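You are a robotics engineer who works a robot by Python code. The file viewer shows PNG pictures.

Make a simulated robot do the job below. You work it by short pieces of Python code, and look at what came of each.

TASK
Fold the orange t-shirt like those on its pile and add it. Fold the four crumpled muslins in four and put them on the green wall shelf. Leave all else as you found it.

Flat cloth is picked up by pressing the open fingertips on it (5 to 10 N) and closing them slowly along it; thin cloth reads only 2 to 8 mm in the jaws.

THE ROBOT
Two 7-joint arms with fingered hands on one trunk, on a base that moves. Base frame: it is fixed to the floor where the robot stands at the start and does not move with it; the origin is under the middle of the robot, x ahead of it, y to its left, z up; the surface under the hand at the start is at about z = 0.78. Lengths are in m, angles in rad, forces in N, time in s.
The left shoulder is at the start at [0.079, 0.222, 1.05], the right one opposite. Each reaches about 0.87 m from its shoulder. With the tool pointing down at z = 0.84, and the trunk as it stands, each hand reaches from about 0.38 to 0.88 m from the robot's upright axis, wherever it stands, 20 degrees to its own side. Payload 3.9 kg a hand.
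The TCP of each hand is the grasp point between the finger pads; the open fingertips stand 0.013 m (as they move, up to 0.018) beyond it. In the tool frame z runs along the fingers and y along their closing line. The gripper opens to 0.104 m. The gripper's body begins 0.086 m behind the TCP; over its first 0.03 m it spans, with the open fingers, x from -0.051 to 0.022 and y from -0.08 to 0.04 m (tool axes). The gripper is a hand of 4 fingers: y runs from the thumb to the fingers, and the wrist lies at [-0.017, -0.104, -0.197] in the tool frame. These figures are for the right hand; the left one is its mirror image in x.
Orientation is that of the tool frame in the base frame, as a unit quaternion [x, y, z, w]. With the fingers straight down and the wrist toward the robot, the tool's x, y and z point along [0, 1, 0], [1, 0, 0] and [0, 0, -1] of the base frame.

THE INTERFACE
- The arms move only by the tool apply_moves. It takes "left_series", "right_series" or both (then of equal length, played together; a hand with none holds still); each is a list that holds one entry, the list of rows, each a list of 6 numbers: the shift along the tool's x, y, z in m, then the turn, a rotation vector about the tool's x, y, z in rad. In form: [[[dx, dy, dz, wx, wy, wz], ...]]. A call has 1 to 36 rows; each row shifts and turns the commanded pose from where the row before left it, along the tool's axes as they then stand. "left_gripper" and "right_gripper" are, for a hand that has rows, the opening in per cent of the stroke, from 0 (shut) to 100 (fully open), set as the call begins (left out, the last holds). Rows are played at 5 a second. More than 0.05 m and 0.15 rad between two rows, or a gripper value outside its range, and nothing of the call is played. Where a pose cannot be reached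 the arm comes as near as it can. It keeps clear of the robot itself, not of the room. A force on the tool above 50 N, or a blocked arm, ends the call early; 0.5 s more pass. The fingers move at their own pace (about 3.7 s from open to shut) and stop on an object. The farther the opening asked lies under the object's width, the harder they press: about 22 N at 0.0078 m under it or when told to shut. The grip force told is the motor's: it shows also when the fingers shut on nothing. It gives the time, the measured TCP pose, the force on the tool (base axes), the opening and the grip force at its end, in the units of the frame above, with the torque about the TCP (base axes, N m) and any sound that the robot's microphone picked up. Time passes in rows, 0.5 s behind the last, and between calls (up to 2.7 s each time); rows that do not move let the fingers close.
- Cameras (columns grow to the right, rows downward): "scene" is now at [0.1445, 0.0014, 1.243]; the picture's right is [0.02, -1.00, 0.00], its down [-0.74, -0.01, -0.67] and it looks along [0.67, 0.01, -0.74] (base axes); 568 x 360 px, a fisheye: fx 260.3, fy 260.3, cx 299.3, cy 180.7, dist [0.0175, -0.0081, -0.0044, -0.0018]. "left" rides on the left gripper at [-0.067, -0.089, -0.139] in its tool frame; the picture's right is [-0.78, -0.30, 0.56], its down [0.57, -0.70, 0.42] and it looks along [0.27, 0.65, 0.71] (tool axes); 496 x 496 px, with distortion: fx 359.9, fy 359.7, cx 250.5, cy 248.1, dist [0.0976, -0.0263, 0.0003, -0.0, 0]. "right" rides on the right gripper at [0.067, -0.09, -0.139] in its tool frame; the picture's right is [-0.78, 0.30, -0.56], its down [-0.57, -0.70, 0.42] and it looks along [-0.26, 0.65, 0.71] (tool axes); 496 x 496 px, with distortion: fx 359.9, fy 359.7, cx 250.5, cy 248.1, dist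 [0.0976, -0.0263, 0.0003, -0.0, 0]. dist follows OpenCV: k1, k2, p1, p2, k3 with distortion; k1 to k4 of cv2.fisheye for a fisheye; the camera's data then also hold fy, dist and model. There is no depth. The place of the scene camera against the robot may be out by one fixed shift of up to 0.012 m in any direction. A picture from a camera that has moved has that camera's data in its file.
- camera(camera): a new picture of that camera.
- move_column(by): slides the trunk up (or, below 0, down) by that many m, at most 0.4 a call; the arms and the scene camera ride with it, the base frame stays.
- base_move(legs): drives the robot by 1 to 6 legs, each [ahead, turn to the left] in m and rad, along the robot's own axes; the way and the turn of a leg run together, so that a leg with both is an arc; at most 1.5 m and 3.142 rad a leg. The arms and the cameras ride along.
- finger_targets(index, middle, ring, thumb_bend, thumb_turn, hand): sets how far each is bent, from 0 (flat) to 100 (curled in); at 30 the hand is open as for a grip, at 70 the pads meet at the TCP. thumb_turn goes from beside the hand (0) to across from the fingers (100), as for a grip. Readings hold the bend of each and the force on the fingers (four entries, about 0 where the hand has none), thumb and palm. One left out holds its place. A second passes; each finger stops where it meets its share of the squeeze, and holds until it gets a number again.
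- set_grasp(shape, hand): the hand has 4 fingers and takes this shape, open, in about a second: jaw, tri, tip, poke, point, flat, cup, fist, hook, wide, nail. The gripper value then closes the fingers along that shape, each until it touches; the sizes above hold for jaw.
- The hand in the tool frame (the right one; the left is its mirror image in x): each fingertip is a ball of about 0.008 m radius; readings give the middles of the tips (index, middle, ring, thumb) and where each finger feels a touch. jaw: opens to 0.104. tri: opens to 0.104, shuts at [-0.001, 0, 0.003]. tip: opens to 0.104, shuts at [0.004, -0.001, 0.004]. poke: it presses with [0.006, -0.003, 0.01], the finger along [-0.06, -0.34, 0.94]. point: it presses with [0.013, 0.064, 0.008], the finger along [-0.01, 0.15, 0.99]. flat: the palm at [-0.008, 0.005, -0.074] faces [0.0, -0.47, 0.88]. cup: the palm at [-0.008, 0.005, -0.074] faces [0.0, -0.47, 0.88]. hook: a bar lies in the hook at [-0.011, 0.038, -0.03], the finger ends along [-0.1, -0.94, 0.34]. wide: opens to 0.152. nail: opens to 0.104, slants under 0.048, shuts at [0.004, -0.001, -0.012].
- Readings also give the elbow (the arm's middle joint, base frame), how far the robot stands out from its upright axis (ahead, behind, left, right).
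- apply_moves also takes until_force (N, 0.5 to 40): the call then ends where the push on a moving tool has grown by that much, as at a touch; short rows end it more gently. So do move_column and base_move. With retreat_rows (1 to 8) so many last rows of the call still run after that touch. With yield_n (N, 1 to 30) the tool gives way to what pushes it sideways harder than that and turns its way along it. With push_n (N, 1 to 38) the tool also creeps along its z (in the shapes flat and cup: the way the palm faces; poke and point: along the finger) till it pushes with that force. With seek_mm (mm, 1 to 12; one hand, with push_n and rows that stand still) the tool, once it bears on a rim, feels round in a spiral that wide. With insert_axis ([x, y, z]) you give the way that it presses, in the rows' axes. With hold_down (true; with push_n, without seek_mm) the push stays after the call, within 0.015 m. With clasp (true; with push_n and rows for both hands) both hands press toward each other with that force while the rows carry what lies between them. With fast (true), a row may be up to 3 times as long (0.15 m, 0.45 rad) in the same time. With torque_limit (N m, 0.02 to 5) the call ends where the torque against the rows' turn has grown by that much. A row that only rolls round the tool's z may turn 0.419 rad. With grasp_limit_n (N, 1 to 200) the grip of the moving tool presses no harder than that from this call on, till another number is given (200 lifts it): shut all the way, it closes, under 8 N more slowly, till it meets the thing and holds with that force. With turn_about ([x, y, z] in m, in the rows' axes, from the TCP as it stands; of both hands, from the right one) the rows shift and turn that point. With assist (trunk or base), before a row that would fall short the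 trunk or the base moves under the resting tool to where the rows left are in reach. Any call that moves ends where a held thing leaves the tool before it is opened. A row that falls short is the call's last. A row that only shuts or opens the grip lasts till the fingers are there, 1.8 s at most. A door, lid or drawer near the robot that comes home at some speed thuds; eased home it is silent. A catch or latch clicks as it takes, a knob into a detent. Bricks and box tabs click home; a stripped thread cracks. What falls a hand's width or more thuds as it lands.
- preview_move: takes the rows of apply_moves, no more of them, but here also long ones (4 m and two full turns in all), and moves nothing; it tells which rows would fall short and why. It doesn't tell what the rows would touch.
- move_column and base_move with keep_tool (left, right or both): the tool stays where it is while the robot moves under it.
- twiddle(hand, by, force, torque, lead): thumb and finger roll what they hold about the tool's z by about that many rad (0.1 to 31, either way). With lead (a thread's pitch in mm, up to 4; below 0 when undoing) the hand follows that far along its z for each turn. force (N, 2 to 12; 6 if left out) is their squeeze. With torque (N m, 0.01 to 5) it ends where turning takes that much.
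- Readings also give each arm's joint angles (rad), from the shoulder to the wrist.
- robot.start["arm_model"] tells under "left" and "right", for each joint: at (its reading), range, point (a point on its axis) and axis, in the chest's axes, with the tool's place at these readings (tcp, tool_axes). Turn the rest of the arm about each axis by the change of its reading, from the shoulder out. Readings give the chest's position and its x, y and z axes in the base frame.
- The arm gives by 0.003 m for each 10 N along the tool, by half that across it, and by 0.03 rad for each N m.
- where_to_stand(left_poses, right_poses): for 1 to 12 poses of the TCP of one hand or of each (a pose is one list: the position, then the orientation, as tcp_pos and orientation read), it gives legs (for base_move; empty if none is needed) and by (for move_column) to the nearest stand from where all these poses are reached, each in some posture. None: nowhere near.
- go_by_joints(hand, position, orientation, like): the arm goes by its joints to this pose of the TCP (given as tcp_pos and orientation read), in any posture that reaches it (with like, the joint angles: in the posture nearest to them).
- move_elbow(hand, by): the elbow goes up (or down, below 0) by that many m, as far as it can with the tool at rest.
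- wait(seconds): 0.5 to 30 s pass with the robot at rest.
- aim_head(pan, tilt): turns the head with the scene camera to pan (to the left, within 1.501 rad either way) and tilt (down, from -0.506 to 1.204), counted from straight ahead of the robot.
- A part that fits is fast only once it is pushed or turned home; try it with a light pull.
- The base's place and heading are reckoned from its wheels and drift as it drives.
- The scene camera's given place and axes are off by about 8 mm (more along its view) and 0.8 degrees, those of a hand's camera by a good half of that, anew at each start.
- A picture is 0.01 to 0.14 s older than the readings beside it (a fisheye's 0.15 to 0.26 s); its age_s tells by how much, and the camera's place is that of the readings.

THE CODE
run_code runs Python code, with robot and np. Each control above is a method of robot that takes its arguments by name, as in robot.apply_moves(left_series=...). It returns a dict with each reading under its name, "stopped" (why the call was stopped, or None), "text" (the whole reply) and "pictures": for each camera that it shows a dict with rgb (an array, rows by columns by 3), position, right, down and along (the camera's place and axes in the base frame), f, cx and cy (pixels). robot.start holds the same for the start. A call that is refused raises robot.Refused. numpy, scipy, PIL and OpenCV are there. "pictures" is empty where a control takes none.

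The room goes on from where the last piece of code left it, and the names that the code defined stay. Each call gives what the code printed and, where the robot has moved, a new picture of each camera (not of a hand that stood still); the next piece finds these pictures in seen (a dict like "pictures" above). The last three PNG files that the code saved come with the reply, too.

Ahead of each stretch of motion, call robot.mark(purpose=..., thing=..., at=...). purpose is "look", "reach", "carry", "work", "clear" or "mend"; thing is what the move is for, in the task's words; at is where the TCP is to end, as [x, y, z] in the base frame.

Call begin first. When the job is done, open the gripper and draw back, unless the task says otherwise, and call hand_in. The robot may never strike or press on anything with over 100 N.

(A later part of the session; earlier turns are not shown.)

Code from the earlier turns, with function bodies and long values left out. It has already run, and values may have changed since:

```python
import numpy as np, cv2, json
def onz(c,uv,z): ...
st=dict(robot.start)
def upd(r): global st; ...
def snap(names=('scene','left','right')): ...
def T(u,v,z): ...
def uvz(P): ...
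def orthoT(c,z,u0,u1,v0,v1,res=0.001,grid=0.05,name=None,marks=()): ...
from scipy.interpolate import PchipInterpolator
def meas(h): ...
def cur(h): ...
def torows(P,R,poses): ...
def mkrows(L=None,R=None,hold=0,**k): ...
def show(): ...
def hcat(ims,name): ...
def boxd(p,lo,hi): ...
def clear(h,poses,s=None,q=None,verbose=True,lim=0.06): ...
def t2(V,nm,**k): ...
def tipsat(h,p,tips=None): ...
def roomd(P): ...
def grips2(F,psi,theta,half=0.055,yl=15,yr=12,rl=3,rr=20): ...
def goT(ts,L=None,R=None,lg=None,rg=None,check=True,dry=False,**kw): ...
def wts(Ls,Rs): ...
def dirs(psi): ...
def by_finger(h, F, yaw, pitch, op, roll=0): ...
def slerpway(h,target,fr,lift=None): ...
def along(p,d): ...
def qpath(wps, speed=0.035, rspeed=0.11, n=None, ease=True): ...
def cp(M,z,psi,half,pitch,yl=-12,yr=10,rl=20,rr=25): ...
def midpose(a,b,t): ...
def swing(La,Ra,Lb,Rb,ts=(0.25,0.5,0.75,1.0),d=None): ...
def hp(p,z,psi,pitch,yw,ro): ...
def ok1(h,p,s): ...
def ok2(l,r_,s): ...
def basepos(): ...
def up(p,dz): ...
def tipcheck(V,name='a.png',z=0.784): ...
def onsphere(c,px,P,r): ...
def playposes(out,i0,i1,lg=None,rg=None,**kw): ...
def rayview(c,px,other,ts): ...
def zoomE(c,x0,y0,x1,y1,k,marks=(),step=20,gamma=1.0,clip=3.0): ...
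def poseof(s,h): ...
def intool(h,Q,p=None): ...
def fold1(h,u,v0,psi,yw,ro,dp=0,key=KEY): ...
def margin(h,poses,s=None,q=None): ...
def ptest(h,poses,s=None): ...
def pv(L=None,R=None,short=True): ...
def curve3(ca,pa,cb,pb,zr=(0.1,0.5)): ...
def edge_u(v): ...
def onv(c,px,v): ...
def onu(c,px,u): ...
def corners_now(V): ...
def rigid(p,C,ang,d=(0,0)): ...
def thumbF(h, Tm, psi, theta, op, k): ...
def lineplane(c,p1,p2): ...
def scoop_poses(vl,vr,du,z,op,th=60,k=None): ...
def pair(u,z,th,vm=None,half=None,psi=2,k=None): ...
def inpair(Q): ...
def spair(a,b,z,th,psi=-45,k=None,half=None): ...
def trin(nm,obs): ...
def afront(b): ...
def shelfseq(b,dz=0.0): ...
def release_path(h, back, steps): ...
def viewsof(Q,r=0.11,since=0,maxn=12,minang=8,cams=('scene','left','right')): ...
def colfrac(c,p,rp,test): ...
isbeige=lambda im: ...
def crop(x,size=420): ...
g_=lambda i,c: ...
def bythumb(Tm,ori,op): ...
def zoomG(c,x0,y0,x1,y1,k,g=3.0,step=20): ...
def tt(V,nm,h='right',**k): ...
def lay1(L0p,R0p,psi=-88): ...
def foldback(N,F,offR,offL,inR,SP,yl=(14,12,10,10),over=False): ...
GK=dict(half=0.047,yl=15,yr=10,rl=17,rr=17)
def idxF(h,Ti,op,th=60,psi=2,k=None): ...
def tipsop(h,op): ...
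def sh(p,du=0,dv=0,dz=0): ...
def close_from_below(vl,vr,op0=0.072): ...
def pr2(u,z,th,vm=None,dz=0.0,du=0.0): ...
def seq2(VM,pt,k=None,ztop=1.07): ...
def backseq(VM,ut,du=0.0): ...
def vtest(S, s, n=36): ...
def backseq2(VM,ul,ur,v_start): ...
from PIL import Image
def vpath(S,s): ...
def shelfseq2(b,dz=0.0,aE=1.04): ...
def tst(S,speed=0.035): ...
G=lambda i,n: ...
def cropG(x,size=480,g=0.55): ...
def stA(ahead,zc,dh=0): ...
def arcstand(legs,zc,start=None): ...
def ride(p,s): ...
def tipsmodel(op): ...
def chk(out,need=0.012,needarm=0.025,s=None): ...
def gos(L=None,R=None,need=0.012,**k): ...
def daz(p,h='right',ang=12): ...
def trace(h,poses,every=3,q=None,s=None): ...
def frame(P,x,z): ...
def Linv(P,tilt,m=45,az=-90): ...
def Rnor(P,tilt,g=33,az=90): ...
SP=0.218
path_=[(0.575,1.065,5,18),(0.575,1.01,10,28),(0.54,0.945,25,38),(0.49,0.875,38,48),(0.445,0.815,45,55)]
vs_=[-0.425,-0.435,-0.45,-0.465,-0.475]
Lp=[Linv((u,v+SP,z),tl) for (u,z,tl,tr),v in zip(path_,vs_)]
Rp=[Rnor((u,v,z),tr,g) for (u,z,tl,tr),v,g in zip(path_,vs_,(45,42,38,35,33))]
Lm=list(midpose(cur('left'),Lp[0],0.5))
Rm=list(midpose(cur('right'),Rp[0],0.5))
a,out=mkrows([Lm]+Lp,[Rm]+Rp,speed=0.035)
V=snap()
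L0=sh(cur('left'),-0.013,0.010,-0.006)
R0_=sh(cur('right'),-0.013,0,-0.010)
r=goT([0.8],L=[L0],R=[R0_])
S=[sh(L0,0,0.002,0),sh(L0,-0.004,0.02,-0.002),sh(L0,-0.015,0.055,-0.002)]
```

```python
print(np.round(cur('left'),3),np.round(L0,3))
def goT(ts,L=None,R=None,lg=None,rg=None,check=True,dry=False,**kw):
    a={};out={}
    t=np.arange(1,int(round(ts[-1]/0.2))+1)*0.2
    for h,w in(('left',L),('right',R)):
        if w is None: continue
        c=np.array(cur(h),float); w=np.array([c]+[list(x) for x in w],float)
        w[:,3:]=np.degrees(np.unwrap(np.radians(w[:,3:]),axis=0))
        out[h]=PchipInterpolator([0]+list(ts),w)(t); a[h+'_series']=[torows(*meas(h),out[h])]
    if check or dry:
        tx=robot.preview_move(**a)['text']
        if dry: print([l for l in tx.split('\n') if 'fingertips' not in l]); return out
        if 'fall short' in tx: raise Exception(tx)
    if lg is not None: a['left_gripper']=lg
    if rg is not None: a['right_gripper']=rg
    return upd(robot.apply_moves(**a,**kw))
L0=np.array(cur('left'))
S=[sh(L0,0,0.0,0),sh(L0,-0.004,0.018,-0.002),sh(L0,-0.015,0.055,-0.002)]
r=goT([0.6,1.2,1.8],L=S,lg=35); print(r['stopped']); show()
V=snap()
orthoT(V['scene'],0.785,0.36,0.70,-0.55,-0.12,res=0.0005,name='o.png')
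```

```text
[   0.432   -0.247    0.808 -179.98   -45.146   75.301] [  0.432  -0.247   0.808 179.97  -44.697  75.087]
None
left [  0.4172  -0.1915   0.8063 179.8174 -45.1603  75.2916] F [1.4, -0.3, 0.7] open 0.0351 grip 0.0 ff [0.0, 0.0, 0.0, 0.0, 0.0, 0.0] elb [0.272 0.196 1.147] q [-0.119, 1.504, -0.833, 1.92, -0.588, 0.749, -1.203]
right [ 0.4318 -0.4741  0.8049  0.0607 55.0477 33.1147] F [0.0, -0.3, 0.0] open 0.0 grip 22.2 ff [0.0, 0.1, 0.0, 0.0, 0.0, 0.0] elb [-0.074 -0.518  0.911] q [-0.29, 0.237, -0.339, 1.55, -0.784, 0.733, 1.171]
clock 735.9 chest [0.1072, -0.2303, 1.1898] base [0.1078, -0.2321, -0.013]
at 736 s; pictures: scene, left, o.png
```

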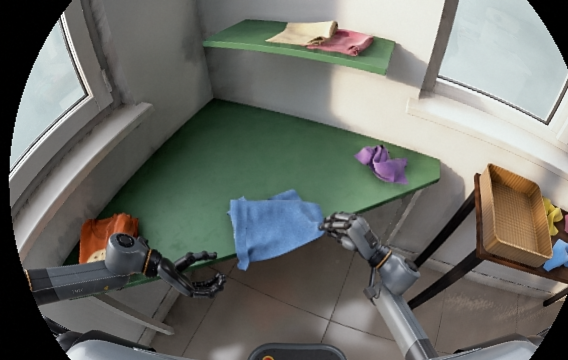

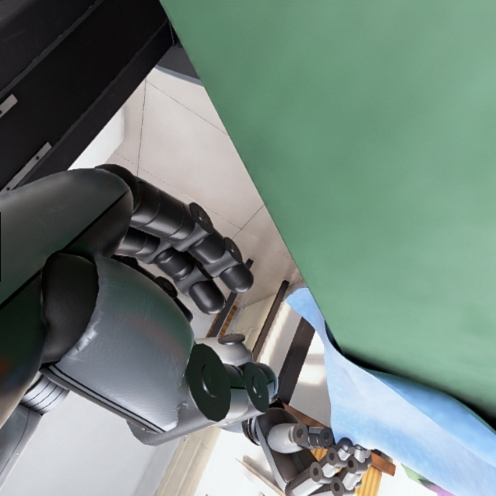

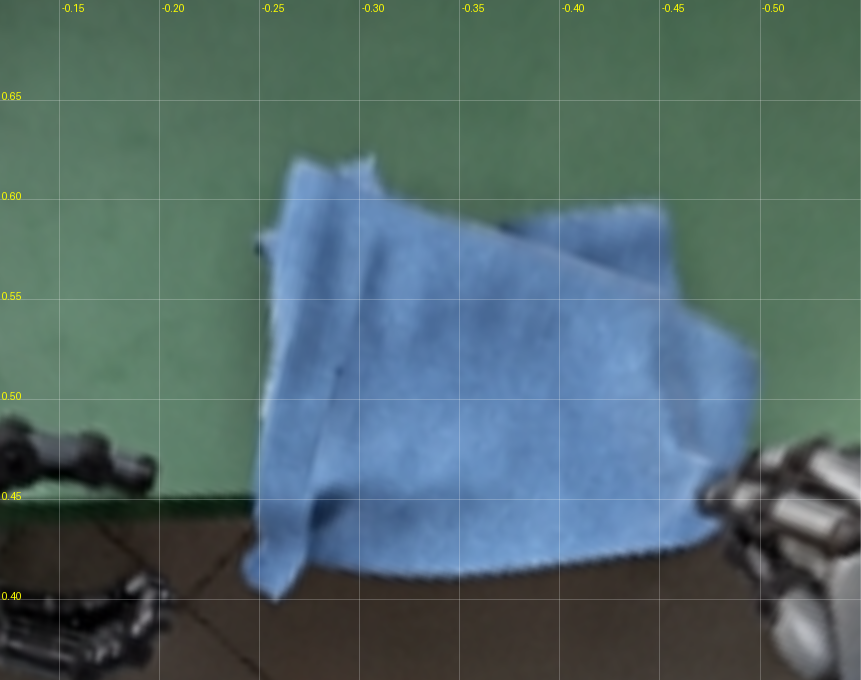

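```python
V=snap(); V1=V
hcat([zoomE(V['left'],260,260,420,420,5.5,clip=2),zoomE(V['scene'],215,225,285,285,13,clip=2,step=10)],'e0.png')
```

```text
at 736 s; pictures: e0.png
```

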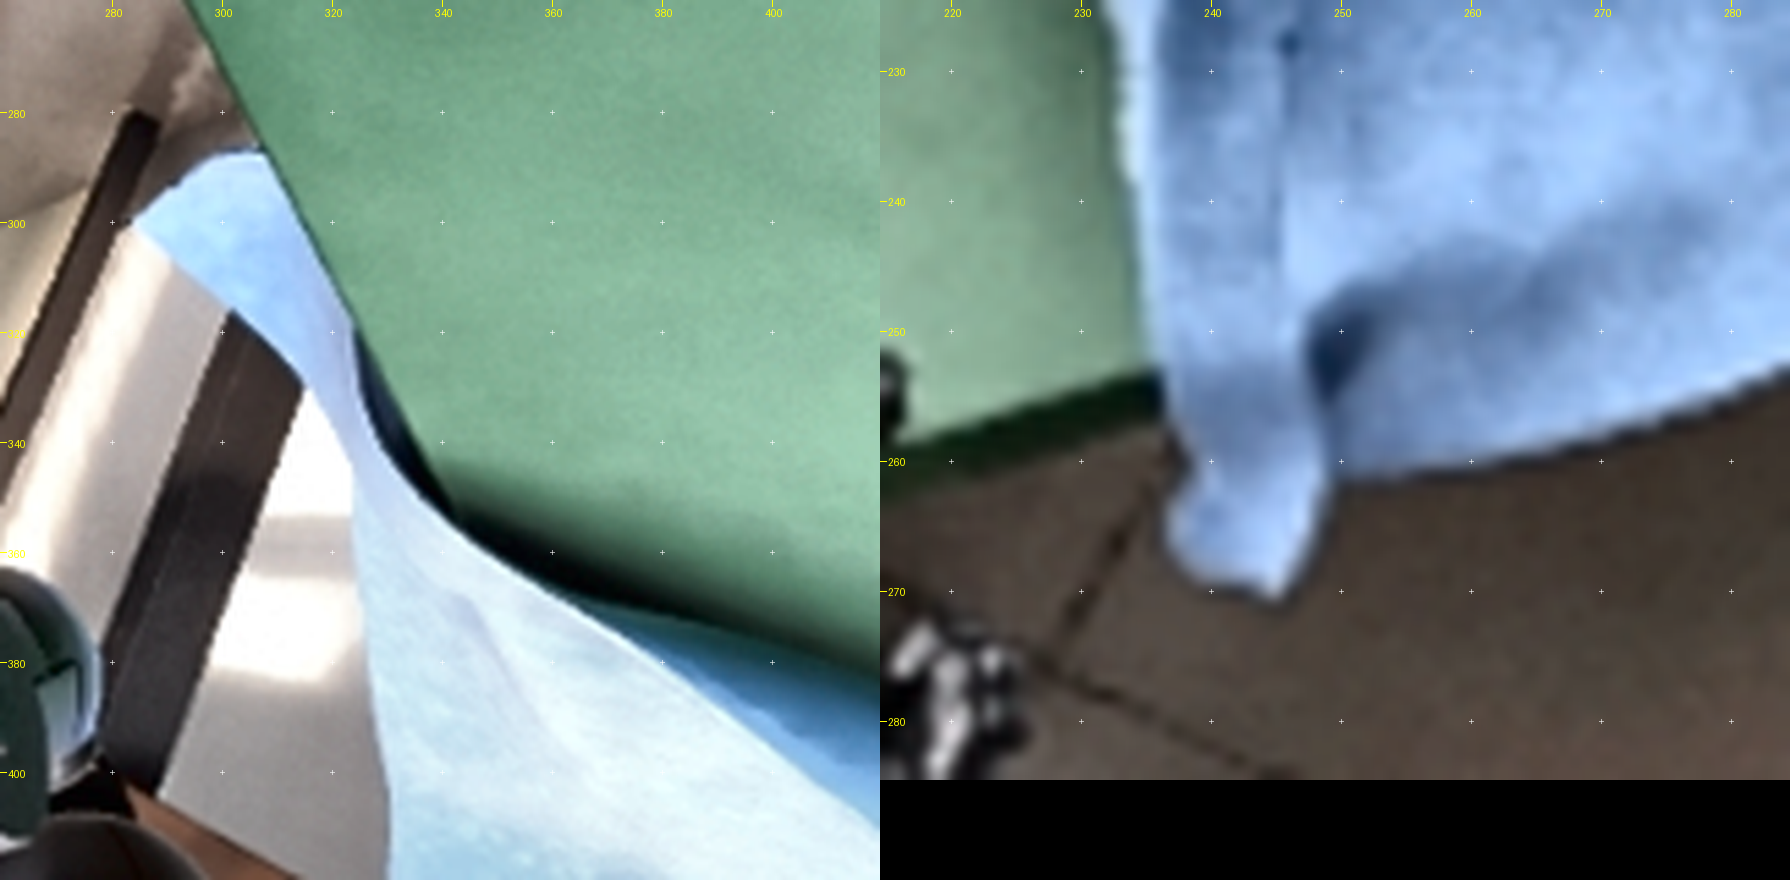

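```python
t2(V,'tipA',left=(284,300),scene=(245,270.5)); t2(V,'tipB',left=(303,287.5),scene=(237,265.5))
_roomd0=roomd
def roomd(P):
    d=_roomd0(P); Q=uvz(P); d['shirt']=boxd((Q[0],Q[1],Q[2]),(0.45,0.015,0.78),(0.66,0.205,0.866)); return d
Lt=thumbF('left',(0.345,-0.255,0.735),2,60,0.05,GK); print(np.round(Lt,3))
c=cur('left')
m1=np.array(midpose(c,Lt,0.33)); m2=np.array(midpose(c,Lt,0.66)); print(np.round(m1,2),np.round(m2,2))
m1[:3]=[0.37,-0.19,0.81]; m2[:3]=[0.345,-0.225,0.79]
a,out=mkrows([m1,m2,Lt],None,speed=0.035,rspeed=0.13)
print([l[:260] for l in robot.preview_move(**a)['text'].split('\n') if 'fingertips' not in l],chk(out,0.02))
trace('left',out['left'],3)
```

```text
tipA [ 0.4062 -0.2544  0.7616] [[np.float64(2.9), np.float64(2.9)], [np.float64(-0.2), np.float64(1.0)]]
tipB [ 0.425  -0.2367  0.7579] [[np.float64(6.0), np.float64(5.7)], [np.float64(-0.4), np.float64(1.9)]]
[  0.358  -0.262   0.766 -28.665  60.968   9.84 ]
[   0.4    -0.21    0.79 -146.48   -2.51   92.09] [   0.38   -0.24    0.78 -116.77   41.85   82.91]
['every row is in reach'] [('left', 'shirt', -0.008, 'wrist', 5), ('left', 'table', -0.008, 'cam', 4)]
   0 [0.41, -0.19, 0.81, -177.6, -43.29, 77.17] [-0.14  1.5  -0.82  1.92 -0.55  0.76 -1.22] 0.0
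   3 [0.39, -0.19, 0.81, -162.24, -27.37, 86.51] [-0.3   1.42 -0.78  1.9  -0.31  0.86 -1.28] 0.0
   6 [0.37, -0.19, 0.81, -150.61, -9.61, 90.92] [-0.41  1.3  -0.78  1.88 -0.12  0.96 -1.28] 0.0
   9 [0.36, -0.2, 0.81, -140.66, 8.24, 92.76] [-0.48  1.15 -0.81  1.85  0.03  1.05 -1.24] 0.0
   12 [0.35, -0.21, 0.8, -129.52, 27.32, 89.74] [-0.53  0.98 -0.85  1.84  0.19  1.09 -1.18] 0.0
   15 [0.34, -0.23, 0.79, -114.09, 44.1, 81.25] [-0.59  0.82 -0.88  1.85  0.35  1.09 -1.12] 0.0
   18 [0.35, -0.24, 0.78, -89.26, 57.64, 62.51] [-0.64  0.66 -0.88  1.88  0.52  1.07 -1.07] 0.0
   21 [0.35, -0.26, 0.77, -45.77, 62.92, 24.73] [-0.7   0.5  -0.86  1.94  0.73  0.99 -1.02] 0.0
   23 [0.36, -0.26, 0.77, -28.67, 60.97, 9.84] [-0.72  0.44 -0.84  1.97  0.81  0.95 -1.02] 0.0
at 736 s; pictures: scene
```

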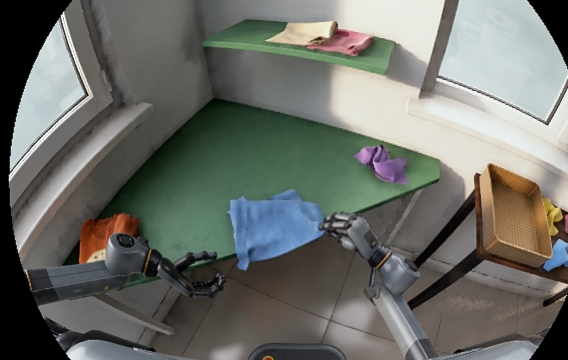

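```python
m0=np.array(midpose(c,Lt,0.08)); m0[:3]=[0.372,-0.195,0.835]
m1[:3]=[0.335,-0.21,0.855]; m2[:3]=[0.33,-0.235,0.815]
Lt=thumbF('left',(0.35,-0.25,0.73),2,62,0.062,GK)
a,out=mkrows([m0,m1,m2,Lt],None,speed=0.035,rspeed=0.13)
print([l[:260] for l in robot.preview_move(**a)['text'].split('\n') if 'fingertips' not in l],chk(out,0.02)); clear('left',out['left'],lim=0.08)
robot.mark(purpose='reach',thing='blue muslin corner',at=list(T(0.43,-0.255,0.79)))
r=gos(L=[m0,m1,m2,Lt],lg=60,speed=0.035,rspeed=0.13,need=0.018); print(r['stopped']); show()
V=snap()
hcat([zoomE(V['left'],200,220,440,440,4,clip=2),zoomE(V['scene'],215,225,285,285,13,clip=2,step=10)],'e0.png')
```

```text
['every row is in reach'] [('left', 'shirt', 0.009, 'wrist', 0)]
left ikerr 0.000 {'table': (0.04, 'cam', 3), 'shirt': (0.009, 'wrist', 0)}
Traceback (most recent call last):
  File "code373", line 7, in <module>
    r=gos(L=[m0,m1,m2,Lt],lg=60,speed=0.035,rspeed=0.13,need=0.018); print(r['stopped']); show()
  File "code334", line 18, in gos
    if bad: raise Exception('clearance: %s'%bad)
            ^^^^^^^^^^^^^^^^^^^^^^^^^^^^^^^^^^^^
Exception: clearance: [('left', 'shirt', 0.009, 'wrist', 0)]
at 736 s; pictures: scene
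```

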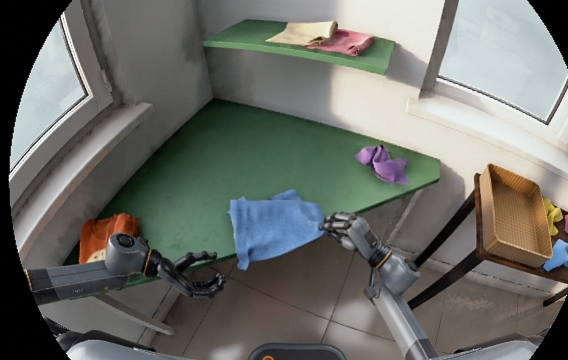

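```python
r=gos(L=[m0,m1,m2,Lt],lg=60,speed=0.035,rspeed=0.13,need=0.005); print(r['stopped']); show()
V=snap()
hcat([zoomE(V['left'],200,220,440,440,4,clip=2),zoomE(V['scene'],215,225,285,285,13,clip=2,step=10)],'e0.png')
```

```text
None
left [  0.3634  -0.2587   0.7665 -30.5218  62.2989  12.2553] F [0.7, 0.1, 0.6] open 0.0608 grip 0.1 ff [0.0, 0.0, 0.0, 0.0, 0.0, 0.0] elb [0.033 0.083 0.976] q [-0.677, 0.475, -0.866, 1.958, 0.848, 1.002, -1.04]
right [ 0.4316 -0.4742  0.8048  0.105  55.1155 32.9896] F [0.1, -0.3, 0.3] open 0.0 grip 21.7 ff [0.1, 0.0, 0.1, 0.1, 0.1, 0.1] elb [-0.074 -0.517  0.912] q [-0.29, 0.237, -0.339, 1.548, -0.784, 0.733, 1.169]
clock 741.0 chest [0.1071, -0.2305, 1.1902] base [0.1078, -0.2321, -0.014]
at 741 s; pictures: scene, left, e0.png
```

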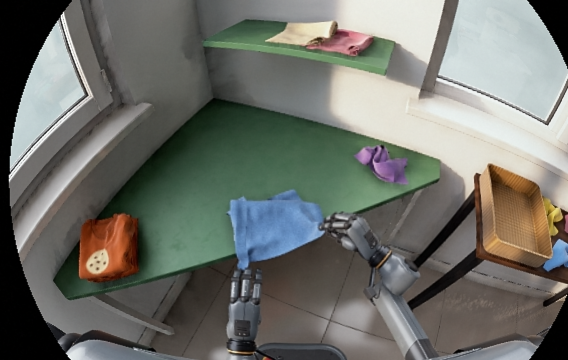

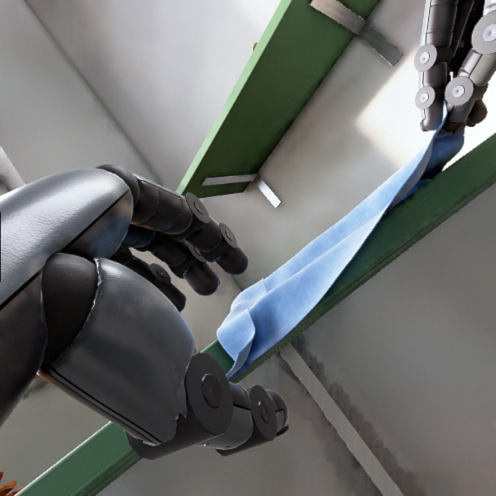

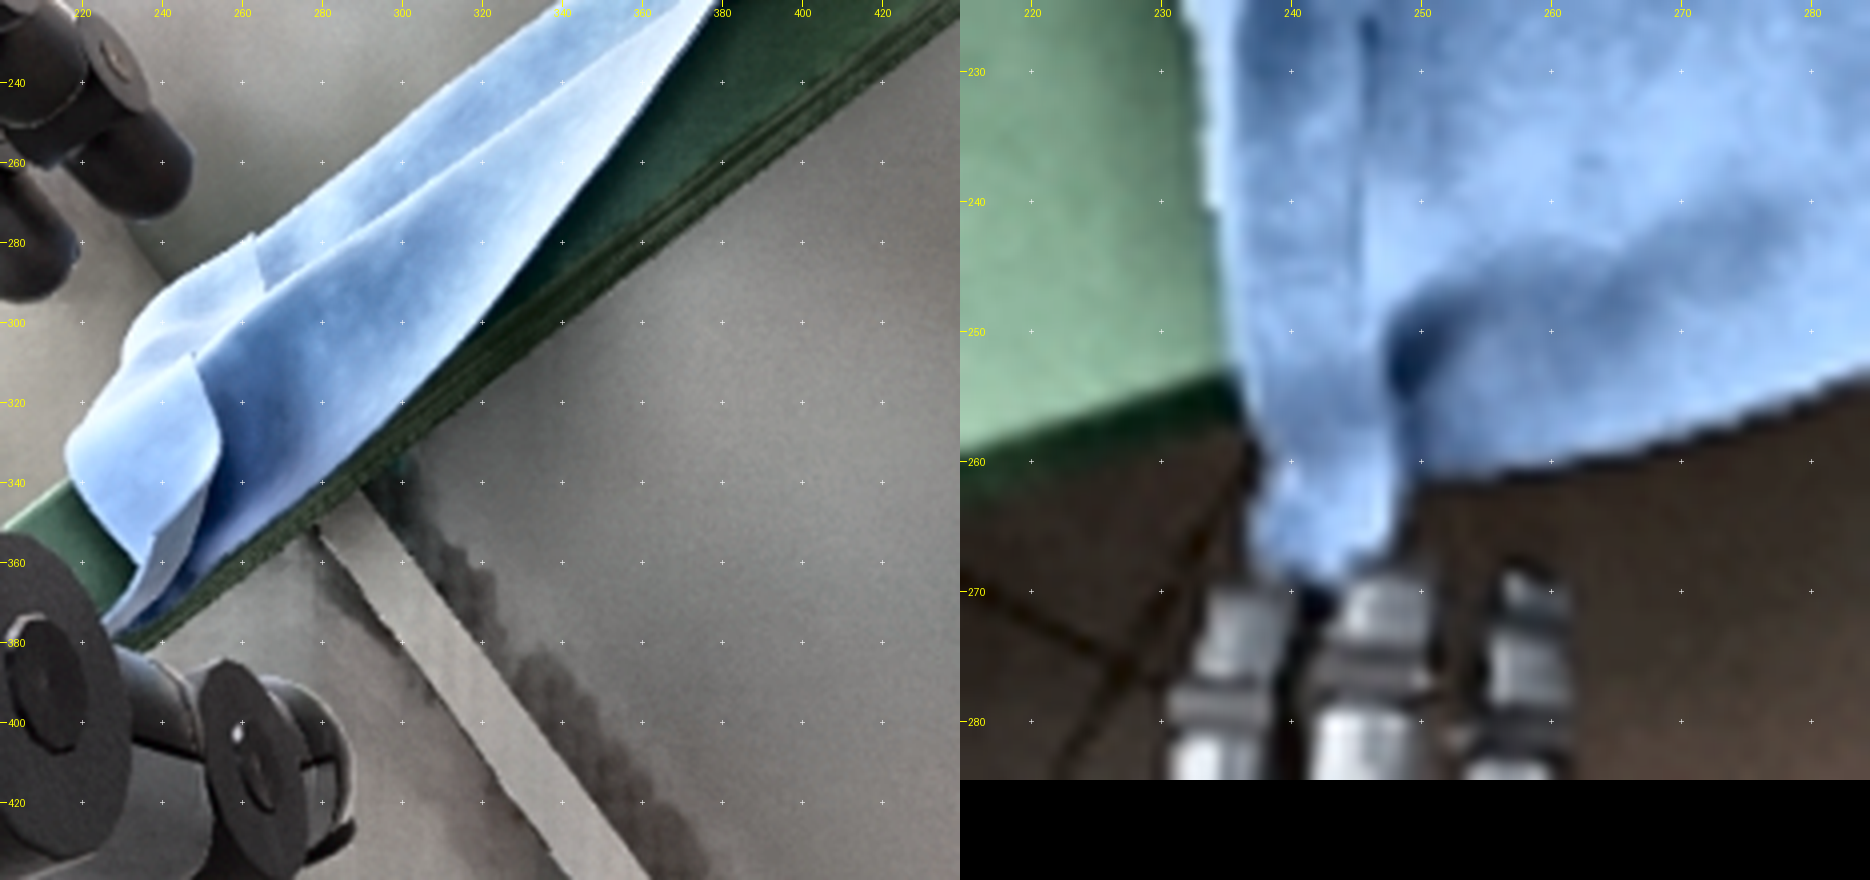

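```python
A=trin('corner A',[(V['left'],(238,354)),(V1['left'],(284,300)),(V1['scene'],(245,270.5))])
B=trin('fold B',[(V['left'],(225,377)),(V1['left'],(303,287.5)),(V1['scene'],(237,265.5))])
o=curve3(V['left'],[(247,342),(254,332),(253,320),(248,308)],V1['scene'],[(245,270.5),(247.5,266),(249,260),(247.5,252),(245.5,245),(245.5,230)],zr=(0.15,0.35))
for q,d in o: print('hem1',np.round(q,3),round(d,1))
o=curve3(V['left'],[(250,363),(270,347),(290,331),(320,300),(350,257)],V1['scene'],[(240,262),(250,261.3),(260,260.5),(270,257.5),(285,252),(310,240)],zr=(0.15,0.35))
for q,d in o: print('front hem',np.round(q,3),round(d,1))
o=curve3(V['left'],[(216,332),(224,347),(233,360)],V1['scene'],[(235,245),(236,254),(238,261),(236.5,265),(238,268)],zr=(0.15,0.35))
for q,d in o: print('fold',np.round(q,3),round(d,1))
print(np.round(tipsat('left',cur('left')),3))
hcat([zoomE(V['left'],205,290,295,390,9,clip=3,step=10)],'e1.png')
```

```text
corner A [ 0.407 -0.252  0.761] ab [0.466 0.109] [[3.0, -4.0], [2.7, 1.1], [-1.1, 1.2]]
fold B [ 0.425 -0.235  0.757] ab [0.467 0.135] [[1.7, -4.2], [6.4, 3.2], [-0.9, 2.1]]
hem1 [ 0.41  -0.257  0.763] 0.0
hem1 [ 0.416 -0.264  0.766] 0.0
hem1 [ 0.418 -0.268  0.772] 0.0
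hem1 [ 0.418 -0.27   0.78 ] 0.0
front hem [ 0.439 -0.249  0.753] 0.0
front hem [ 0.435 -0.266  0.753] 0.0
front hem [ 0.431 -0.283  0.753] 0.0
front hem [ 0.425 -0.31   0.757] 0.0
front hem [ 0.422 -0.343  0.767] 0.0
fold [ 0.426 -0.244  0.781] 0.0
fold [ 0.43  -0.242  0.771] 0.0
fold [ 0.435 -0.241  0.761] 0.0
[[ 0.379 -0.278  0.797]
 [ 0.386 -0.258  0.8  ]
 [ 0.39  -0.237  0.804]
 [ 0.35  -0.25   0.73 ]]
at 741 s; pictures: e1.png
```

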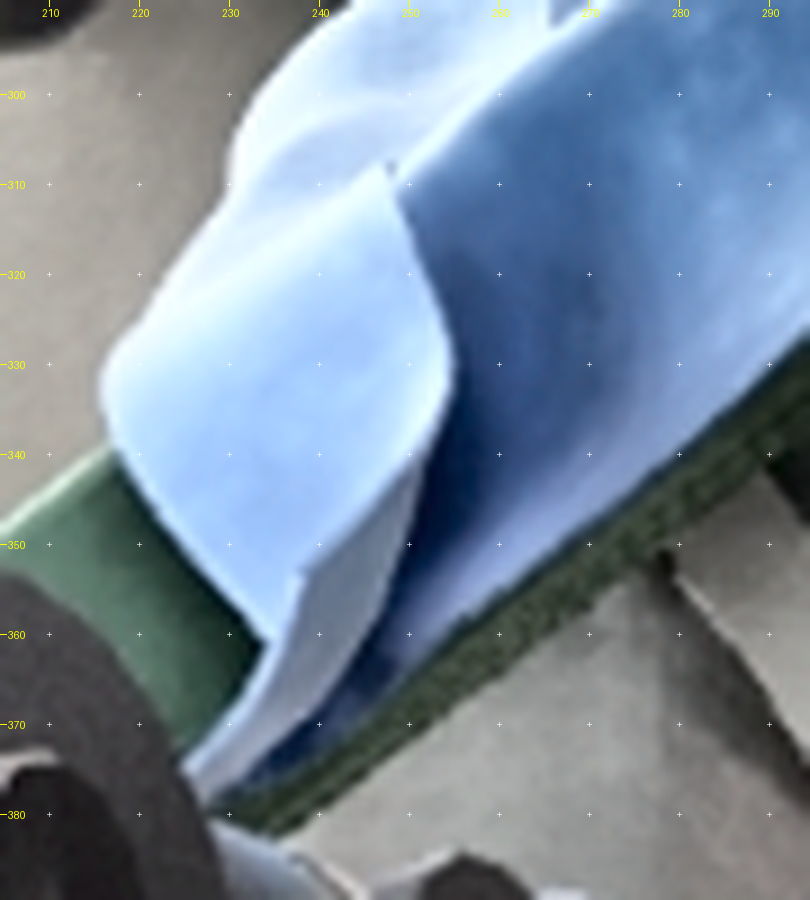

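```python
def ringF(Tr,op=0.061,th=62,k=None,psi=2):
    g=np.array(grips2((0,0,0),psi,th,**(k or GK))['left'],float); g[:3]=Tr
    return np.array(along(g,[-0.033,-(op/2+0.008),0]))
K2=dict(GK,rl=10)
S=[ringF(p,k=K2) for p in [(0.405,-0.285,0.78),(0.428,-0.291,0.768),(0.431,-0.265,0.768),(0.433,-0.237,0.772),(0.438,-0.212,0.783),(0.45,-0.20,0.793)]]
for p in S: print(np.round(tipsat('left',p),3).tolist())
print(chk({'left':S},0.0))
robot.mark(purpose='mend',thing='blue muslin corner',at=list(T(*S[-1][:3])))
r=goT([1.0,1.6,2.2,2.8,3.4,3.8],L=S); print(r['stopped']); show()
V=snap()
hcat([zoomE(V['left'],180,200,420,420,4,clip=2),zoomE(V['scene'],200,205,285,285,11,clip=2,step=10)],'e0.png')
```

```text
[[0.398, -0.327, 0.771], [0.404, -0.306, 0.775], [0.406, -0.285, 0.78], [0.367, -0.298, 0.705]]
[[0.421, -0.333, 0.759], [0.427, -0.312, 0.763], [0.429, -0.291, 0.768], [0.39, -0.304, 0.693]]
[[0.424, -0.307, 0.759], [0.43, -0.286, 0.763], [0.432, -0.265, 0.768], [0.393, -0.278, 0.693]]
[[0.426, -0.279, 0.763], [0.432, -0.258, 0.767], [0.434, -0.237, 0.772], [0.395, -0.25, 0.697]]
[[0.431, -0.254, 0.774], [0.437, -0.233, 0.778], [0.439, -0.212, 0.783], [0.4, -0.225, 0.708]]
[[0.443, -0.242, 0.784], [0.449, -0.221, 0.788], [0.451, -0.2, 0.793], [0.412, -0.213, 0.718]]
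[]
None
left [  0.4275  -0.2223   0.7542 -29.3771  61.1905  17.7568] F [0.0, -0.2, 1.1] open 0.0621 grip 0.1 ff [0.1, 0.0, 0.0, 0.1, 0.1, 0.1] elb [0.043 0.071 0.964] q [-0.637, 0.428, -0.71, 1.925, 0.929, 0.935, -1.059]
right [ 0.4321 -0.474   0.8046  0.105  55.1155 32.9896] F [0.1, 0.1, 0.2] open 0.0 grip 21.8 ff [0.0, 0.0, 0.0, 0.1, 0.1, 0.0] elb [-0.074 -0.518  0.911] q [-0.29, 0.237, -0.339, 1.548, -0.784, 0.733, 1.169]
clock 745.3 chest [0.1077, -0.2299, 1.19] base [0.1077, -0.2321, -0.014]
at 745 s; pictures: scene, left, e0.png
```

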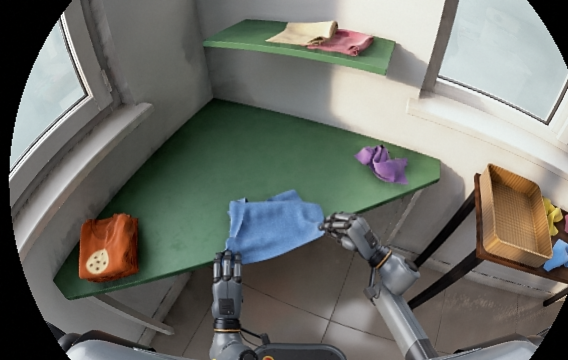

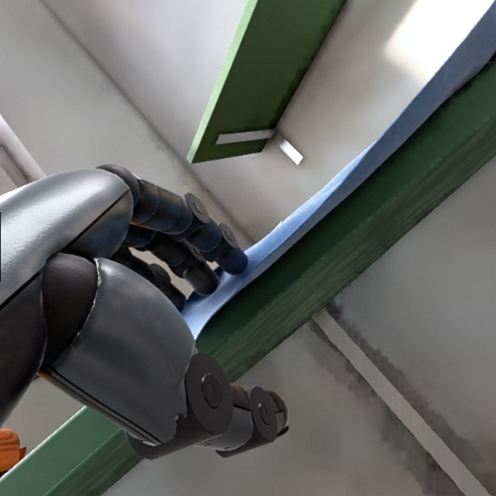

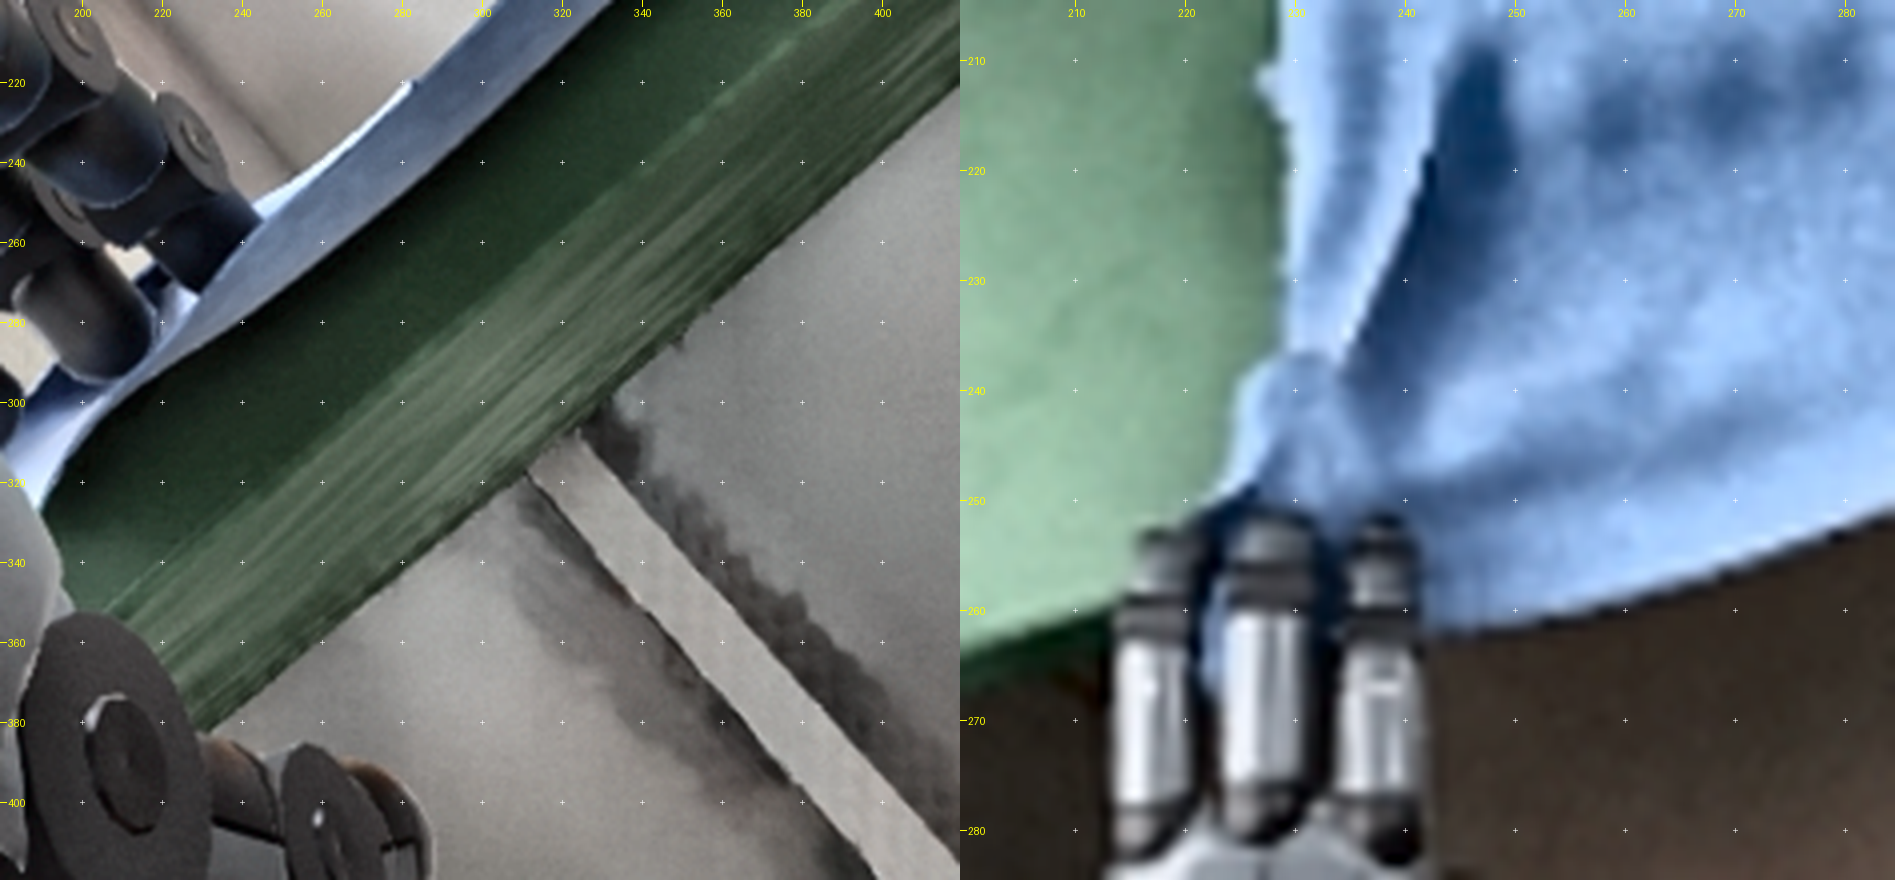

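```python
o=curve3(V['left'],[(190,325),(200,306),(215,295),(240,279),(280,247),(320,212)],V['scene'],[(215,270),(222,268),(232,264),(242,262.5),(260,260.5),(285,251),(310,240)],zr=(0.1,0.35))
for q,d in o: print('front hem',np.round(q,3),round(d,1))
print(np.round(tipsat('left',cur('left')),3))
hcat([zoomG(V['scene'],205,235,255,280,18,g=0.8,step=5),zoomE(V['left'],160,250,260,350,8,clip=2,step=10)],'e0.png')
for z in(0.785,0.775): print([np.round(uvz(onz(V['scene'],[p],z)[0]),3).tolist() for p in[(221,252),(224,241),(222,268),(221,262)]])
```

```text
front hem [ 0.429 -0.207  0.772] 0.0
front hem [ 0.428 -0.216  0.776] 0.1
front hem [ 0.43  -0.226  0.776] 0.1
front hem [ 0.429 -0.24   0.773] 0.0
front hem [ 0.426 -0.266  0.772] 0.0
front hem [ 0.421 -0.291  0.771] 0.1
[[ 0.445 -0.241  0.784]
 [ 0.45  -0.221  0.788]
 [ 0.452 -0.2    0.793]
 [ 0.413 -0.214  0.718]]
[[0.466, -0.21, 0.785], [0.495, -0.224, 0.785], [0.422, -0.203, 0.785], [0.439, -0.204, 0.785]]
[[0.471, -0.209, 0.775], [0.501, -0.223, 0.775], [0.427, -0.202, 0.775], [0.444, -0.203, 0.775]]
at 745 s; pictures: e0.png
```

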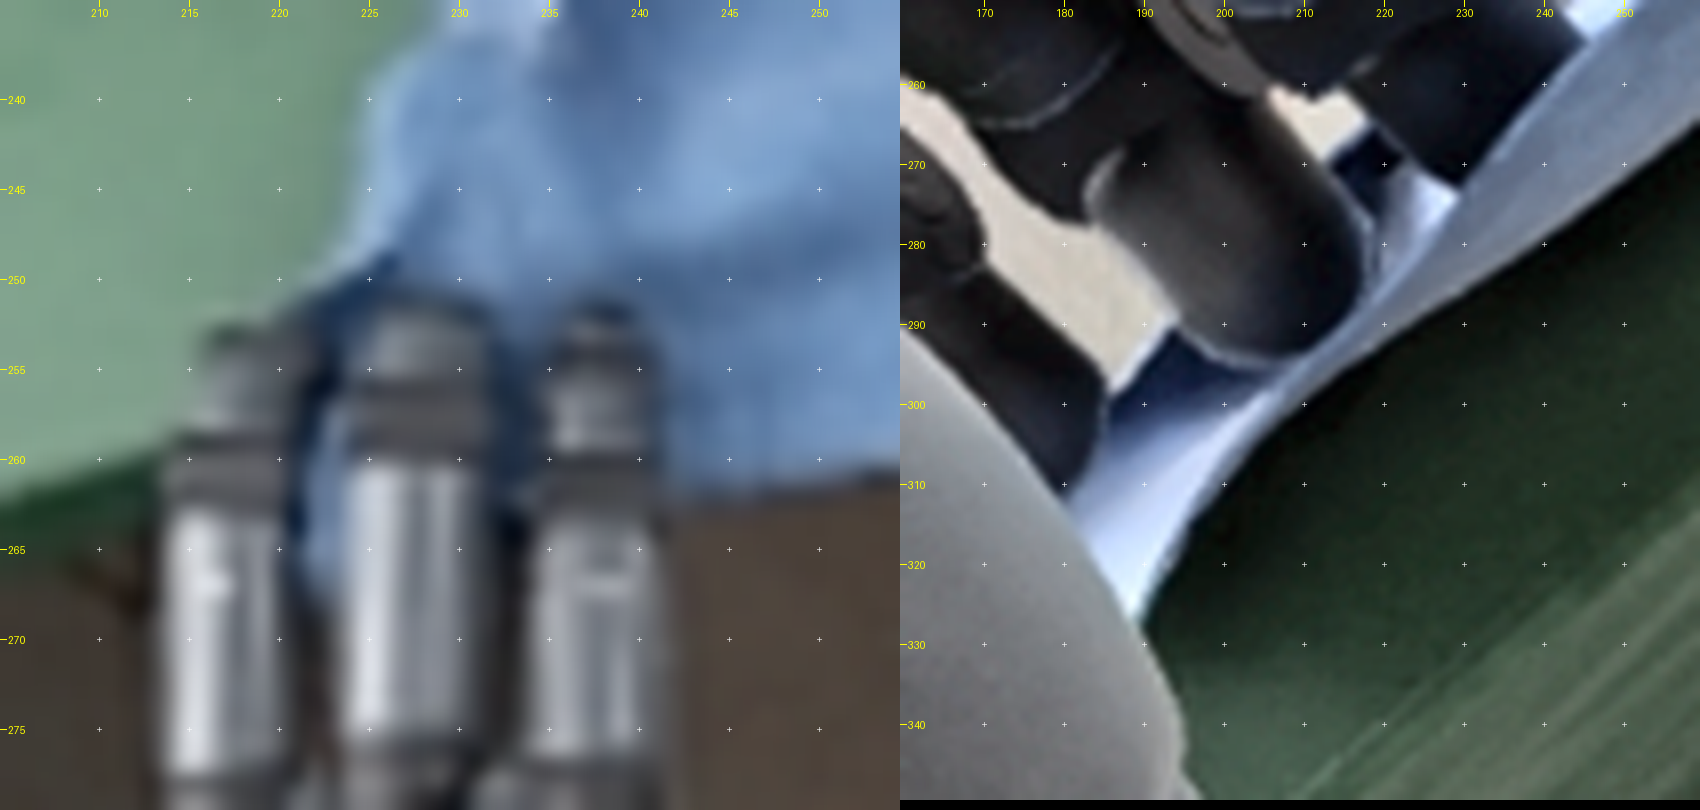

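```python
vl=-0.2155
S=[thumbF('left',(edge_u(vl)+du,vl,z),2,61,op,dict(GK,rl=14)) for du,z,op in((-0.026,0.734,0.054),(-0.0125,0.751,0.038),(-0.012,0.767,0.021),(-0.012,0.780,0.004),(-0.0115,0.785,0),(-0.0115,0.785,0))]
robot.mark(purpose='reach',thing='blue muslin corner',at=list(T(*S[-1][:3])))
r=goT([0.4,1.0,1.6,2.2,2.6,3.0],L=S,lg=0); print(r['stopped']); show()
V=snap()
hcat([zoomE(V['left'],180,200,420,420,4,clip=2),zoomE(V['scene'],200,205,285,285,11,clip=2,step=10)],'e0.png')
```

```text
None
left [  0.4408  -0.2179   0.7938 -29.582   61.0173  13.3949] F [0.8, 0.2, 0.6] open 0.0 grip 21.8 ff [0.0, 0.0, 0.0, 0.0, 0.0, 0.0] elb [0.041 0.096 0.981] q [-0.686, 0.513, -0.646, 2.101, 0.991, 0.801, -1.056]
right [ 0.4317 -0.4743  0.8048  0.105  55.1155 32.9896] F [0.0, -0.5, 0.0] open 0.0 grip 22.3 ff [0.0, 0.0, 0.0, 0.0, 0.1, 0.0] elb [-0.074 -0.517  0.911] q [-0.29, 0.237, -0.339, 1.548, -0.784, 0.733, 1.169]
clock 748.6 chest [0.1072, -0.2304, 1.1901] base [0.1078, -0.2321, -0.014]
at 749 s; pictures: scene, left, e0.png
```

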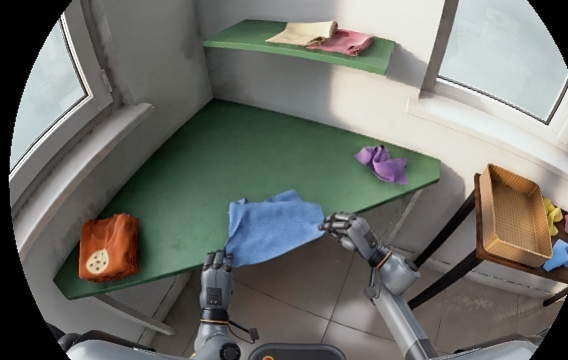

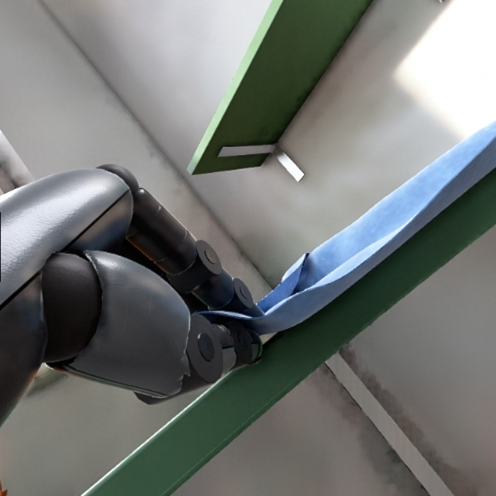

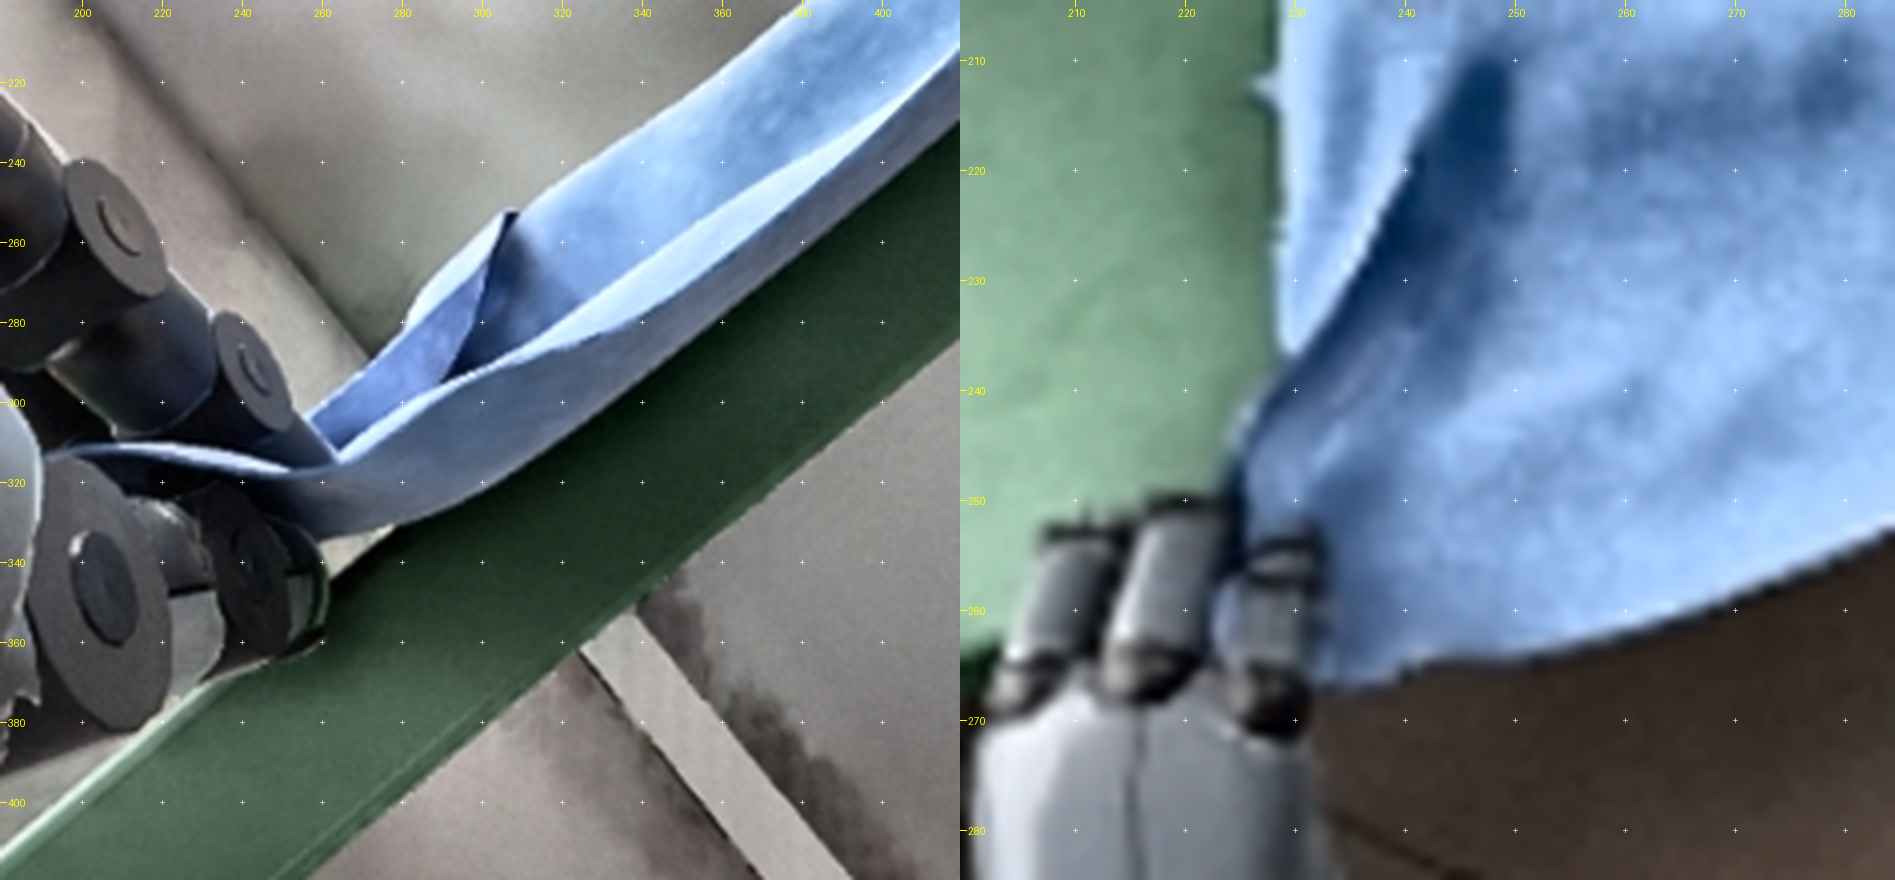

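```python
SP=0.256; R0p=np.array([0.432,-0.295]); f_,n_=dirs(-88); L0p=R0p+SP*n_
Rhang=hp(R0p,1.10,-88,35,15,55); Lhang=hp(L0p,1.10,-88,35,6,0)
def mids(ks):
    Ls=[];Rs=[]
    for M,z,psi,pt,yl,rl,yr,rr in ks:
        f,n=dirs(psi); M=np.array(M)
        Ls.append(hp(M+n*SP/2,z,psi,pt,yl,rl)); Rs.append(hp(M-n*SP/2,z,psi,pt,yr,rr))
    return Ls,Rs
Ls,Rs=mids([((0.455,-0.347),0.90,-4,52,-14,-12,0,33),((0.51,-0.34),1.03,-25,44,-8,-8,4,40),((0.555,-0.315),1.105,-58,38,0,-3,10,48)])
Ls.append(Lhang); Rs.append(Rhang)
a,out=mkrows(Ls,Rs,speed=0.035); print(len(out['left']))
print([l[:260] for l in robot.preview_move(**a)['text'].split('\n') if 'fingertips' not in l],chk(out,0.015))
print(np.round(np.linalg.norm(out['left'][:,:3]-out['right'][:,:3],axis=1),3))
trace('left',out['left'],4); trace('right',out['right'],4)
Ll,Rl=lay1(L0p,R0p)
print(pv(Ls+Ll,Rs+Rl,short=False))
```

```text
18
['every row is in reach'] []
[0.257 0.258 0.257 0.256 0.255 0.255 0.255 0.256 0.256 0.254 0.252 0.254 0.256 0.256 0.255 0.256 0.256 0.256]
   0 [0.44, -0.22, 0.81, -28.84, 60.03, 12.39] [-0.72  0.51 -0.62  2.17  1.02  0.74 -1.09] 0.0
   4 [0.48, -0.22, 0.92, -27.41, 51.11, 4.71] [-0.94 -0.03 -0.45  2.5   0.09 -0.1  -0.4 ] 0.0
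   8 [0.56, -0.22, 1.03, -35.98, 44.68, -0.13] [-0.42  0.9  -0.13  2.49 -0.15 -0.47  0.91] 0.0
   12 [0.66, -0.25, 1.1, -57.06, 38.19, -2.9] [ 0.59  1.79 -0.82  2.11  0.61  0.14  1.04] 0.0
   16 [0.69, -0.28, 1.1, -78.55, 34.98, -4.17] [ 1.19  1.49 -1.41  1.54  0.01  0.74  1.55] 0.0
   17 [0.69, -0.29, 1.1, -80.69, 34.78, -4.19] [ 1.21  1.46 -1.42  1.51 -0.01  0.78  1.55] 0.0
   0 [0.43, -0.47, 0.82, -0.08, 54.8, 32.87] [-0.29  0.25 -0.34  1.59 -0.8   0.7   1.2 ] 0.0
   4 [0.45, -0.47, 0.92, -5.86, 51.1, 33.33] [-0.28  0.45 -0.41  1.96 -0.94  0.3   1.58] 0.0
   8 [0.46, -0.46, 1.03, -20.28, 46.55, 36.77] [ 0.04  0.91 -0.73  2.32 -0.8  -0.5   1.87] 0.0
   12 [0.45, -0.39, 1.1, -47.38, 45.06, 41.5] [ 0.37  0.41 -1.13  2.36 -0.93 -1.42  1.58] 0.0
   16 [0.43, -0.3, 1.1, -72.97, 46.45, 46.19] [ 0.46 -0.09 -1.3   1.87 -1.32 -1.86  1.62] 0.0
   17 [0.43, -0.29, 1.1, -75.5, 46.69, 46.76] [ 0.47 -0.13 -1.31  1.81 -1.35 -1.89  1.63] 0.0
["right hand would fall short: row 4 (row 4: the arm would meet the robot's body; short by 0.017 m and 0.087 rad; another posture of the arm reaches the last pose; with assist the robot looks for a place from which the rows are in reach)"]
at 749 s; pictures: scene
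```

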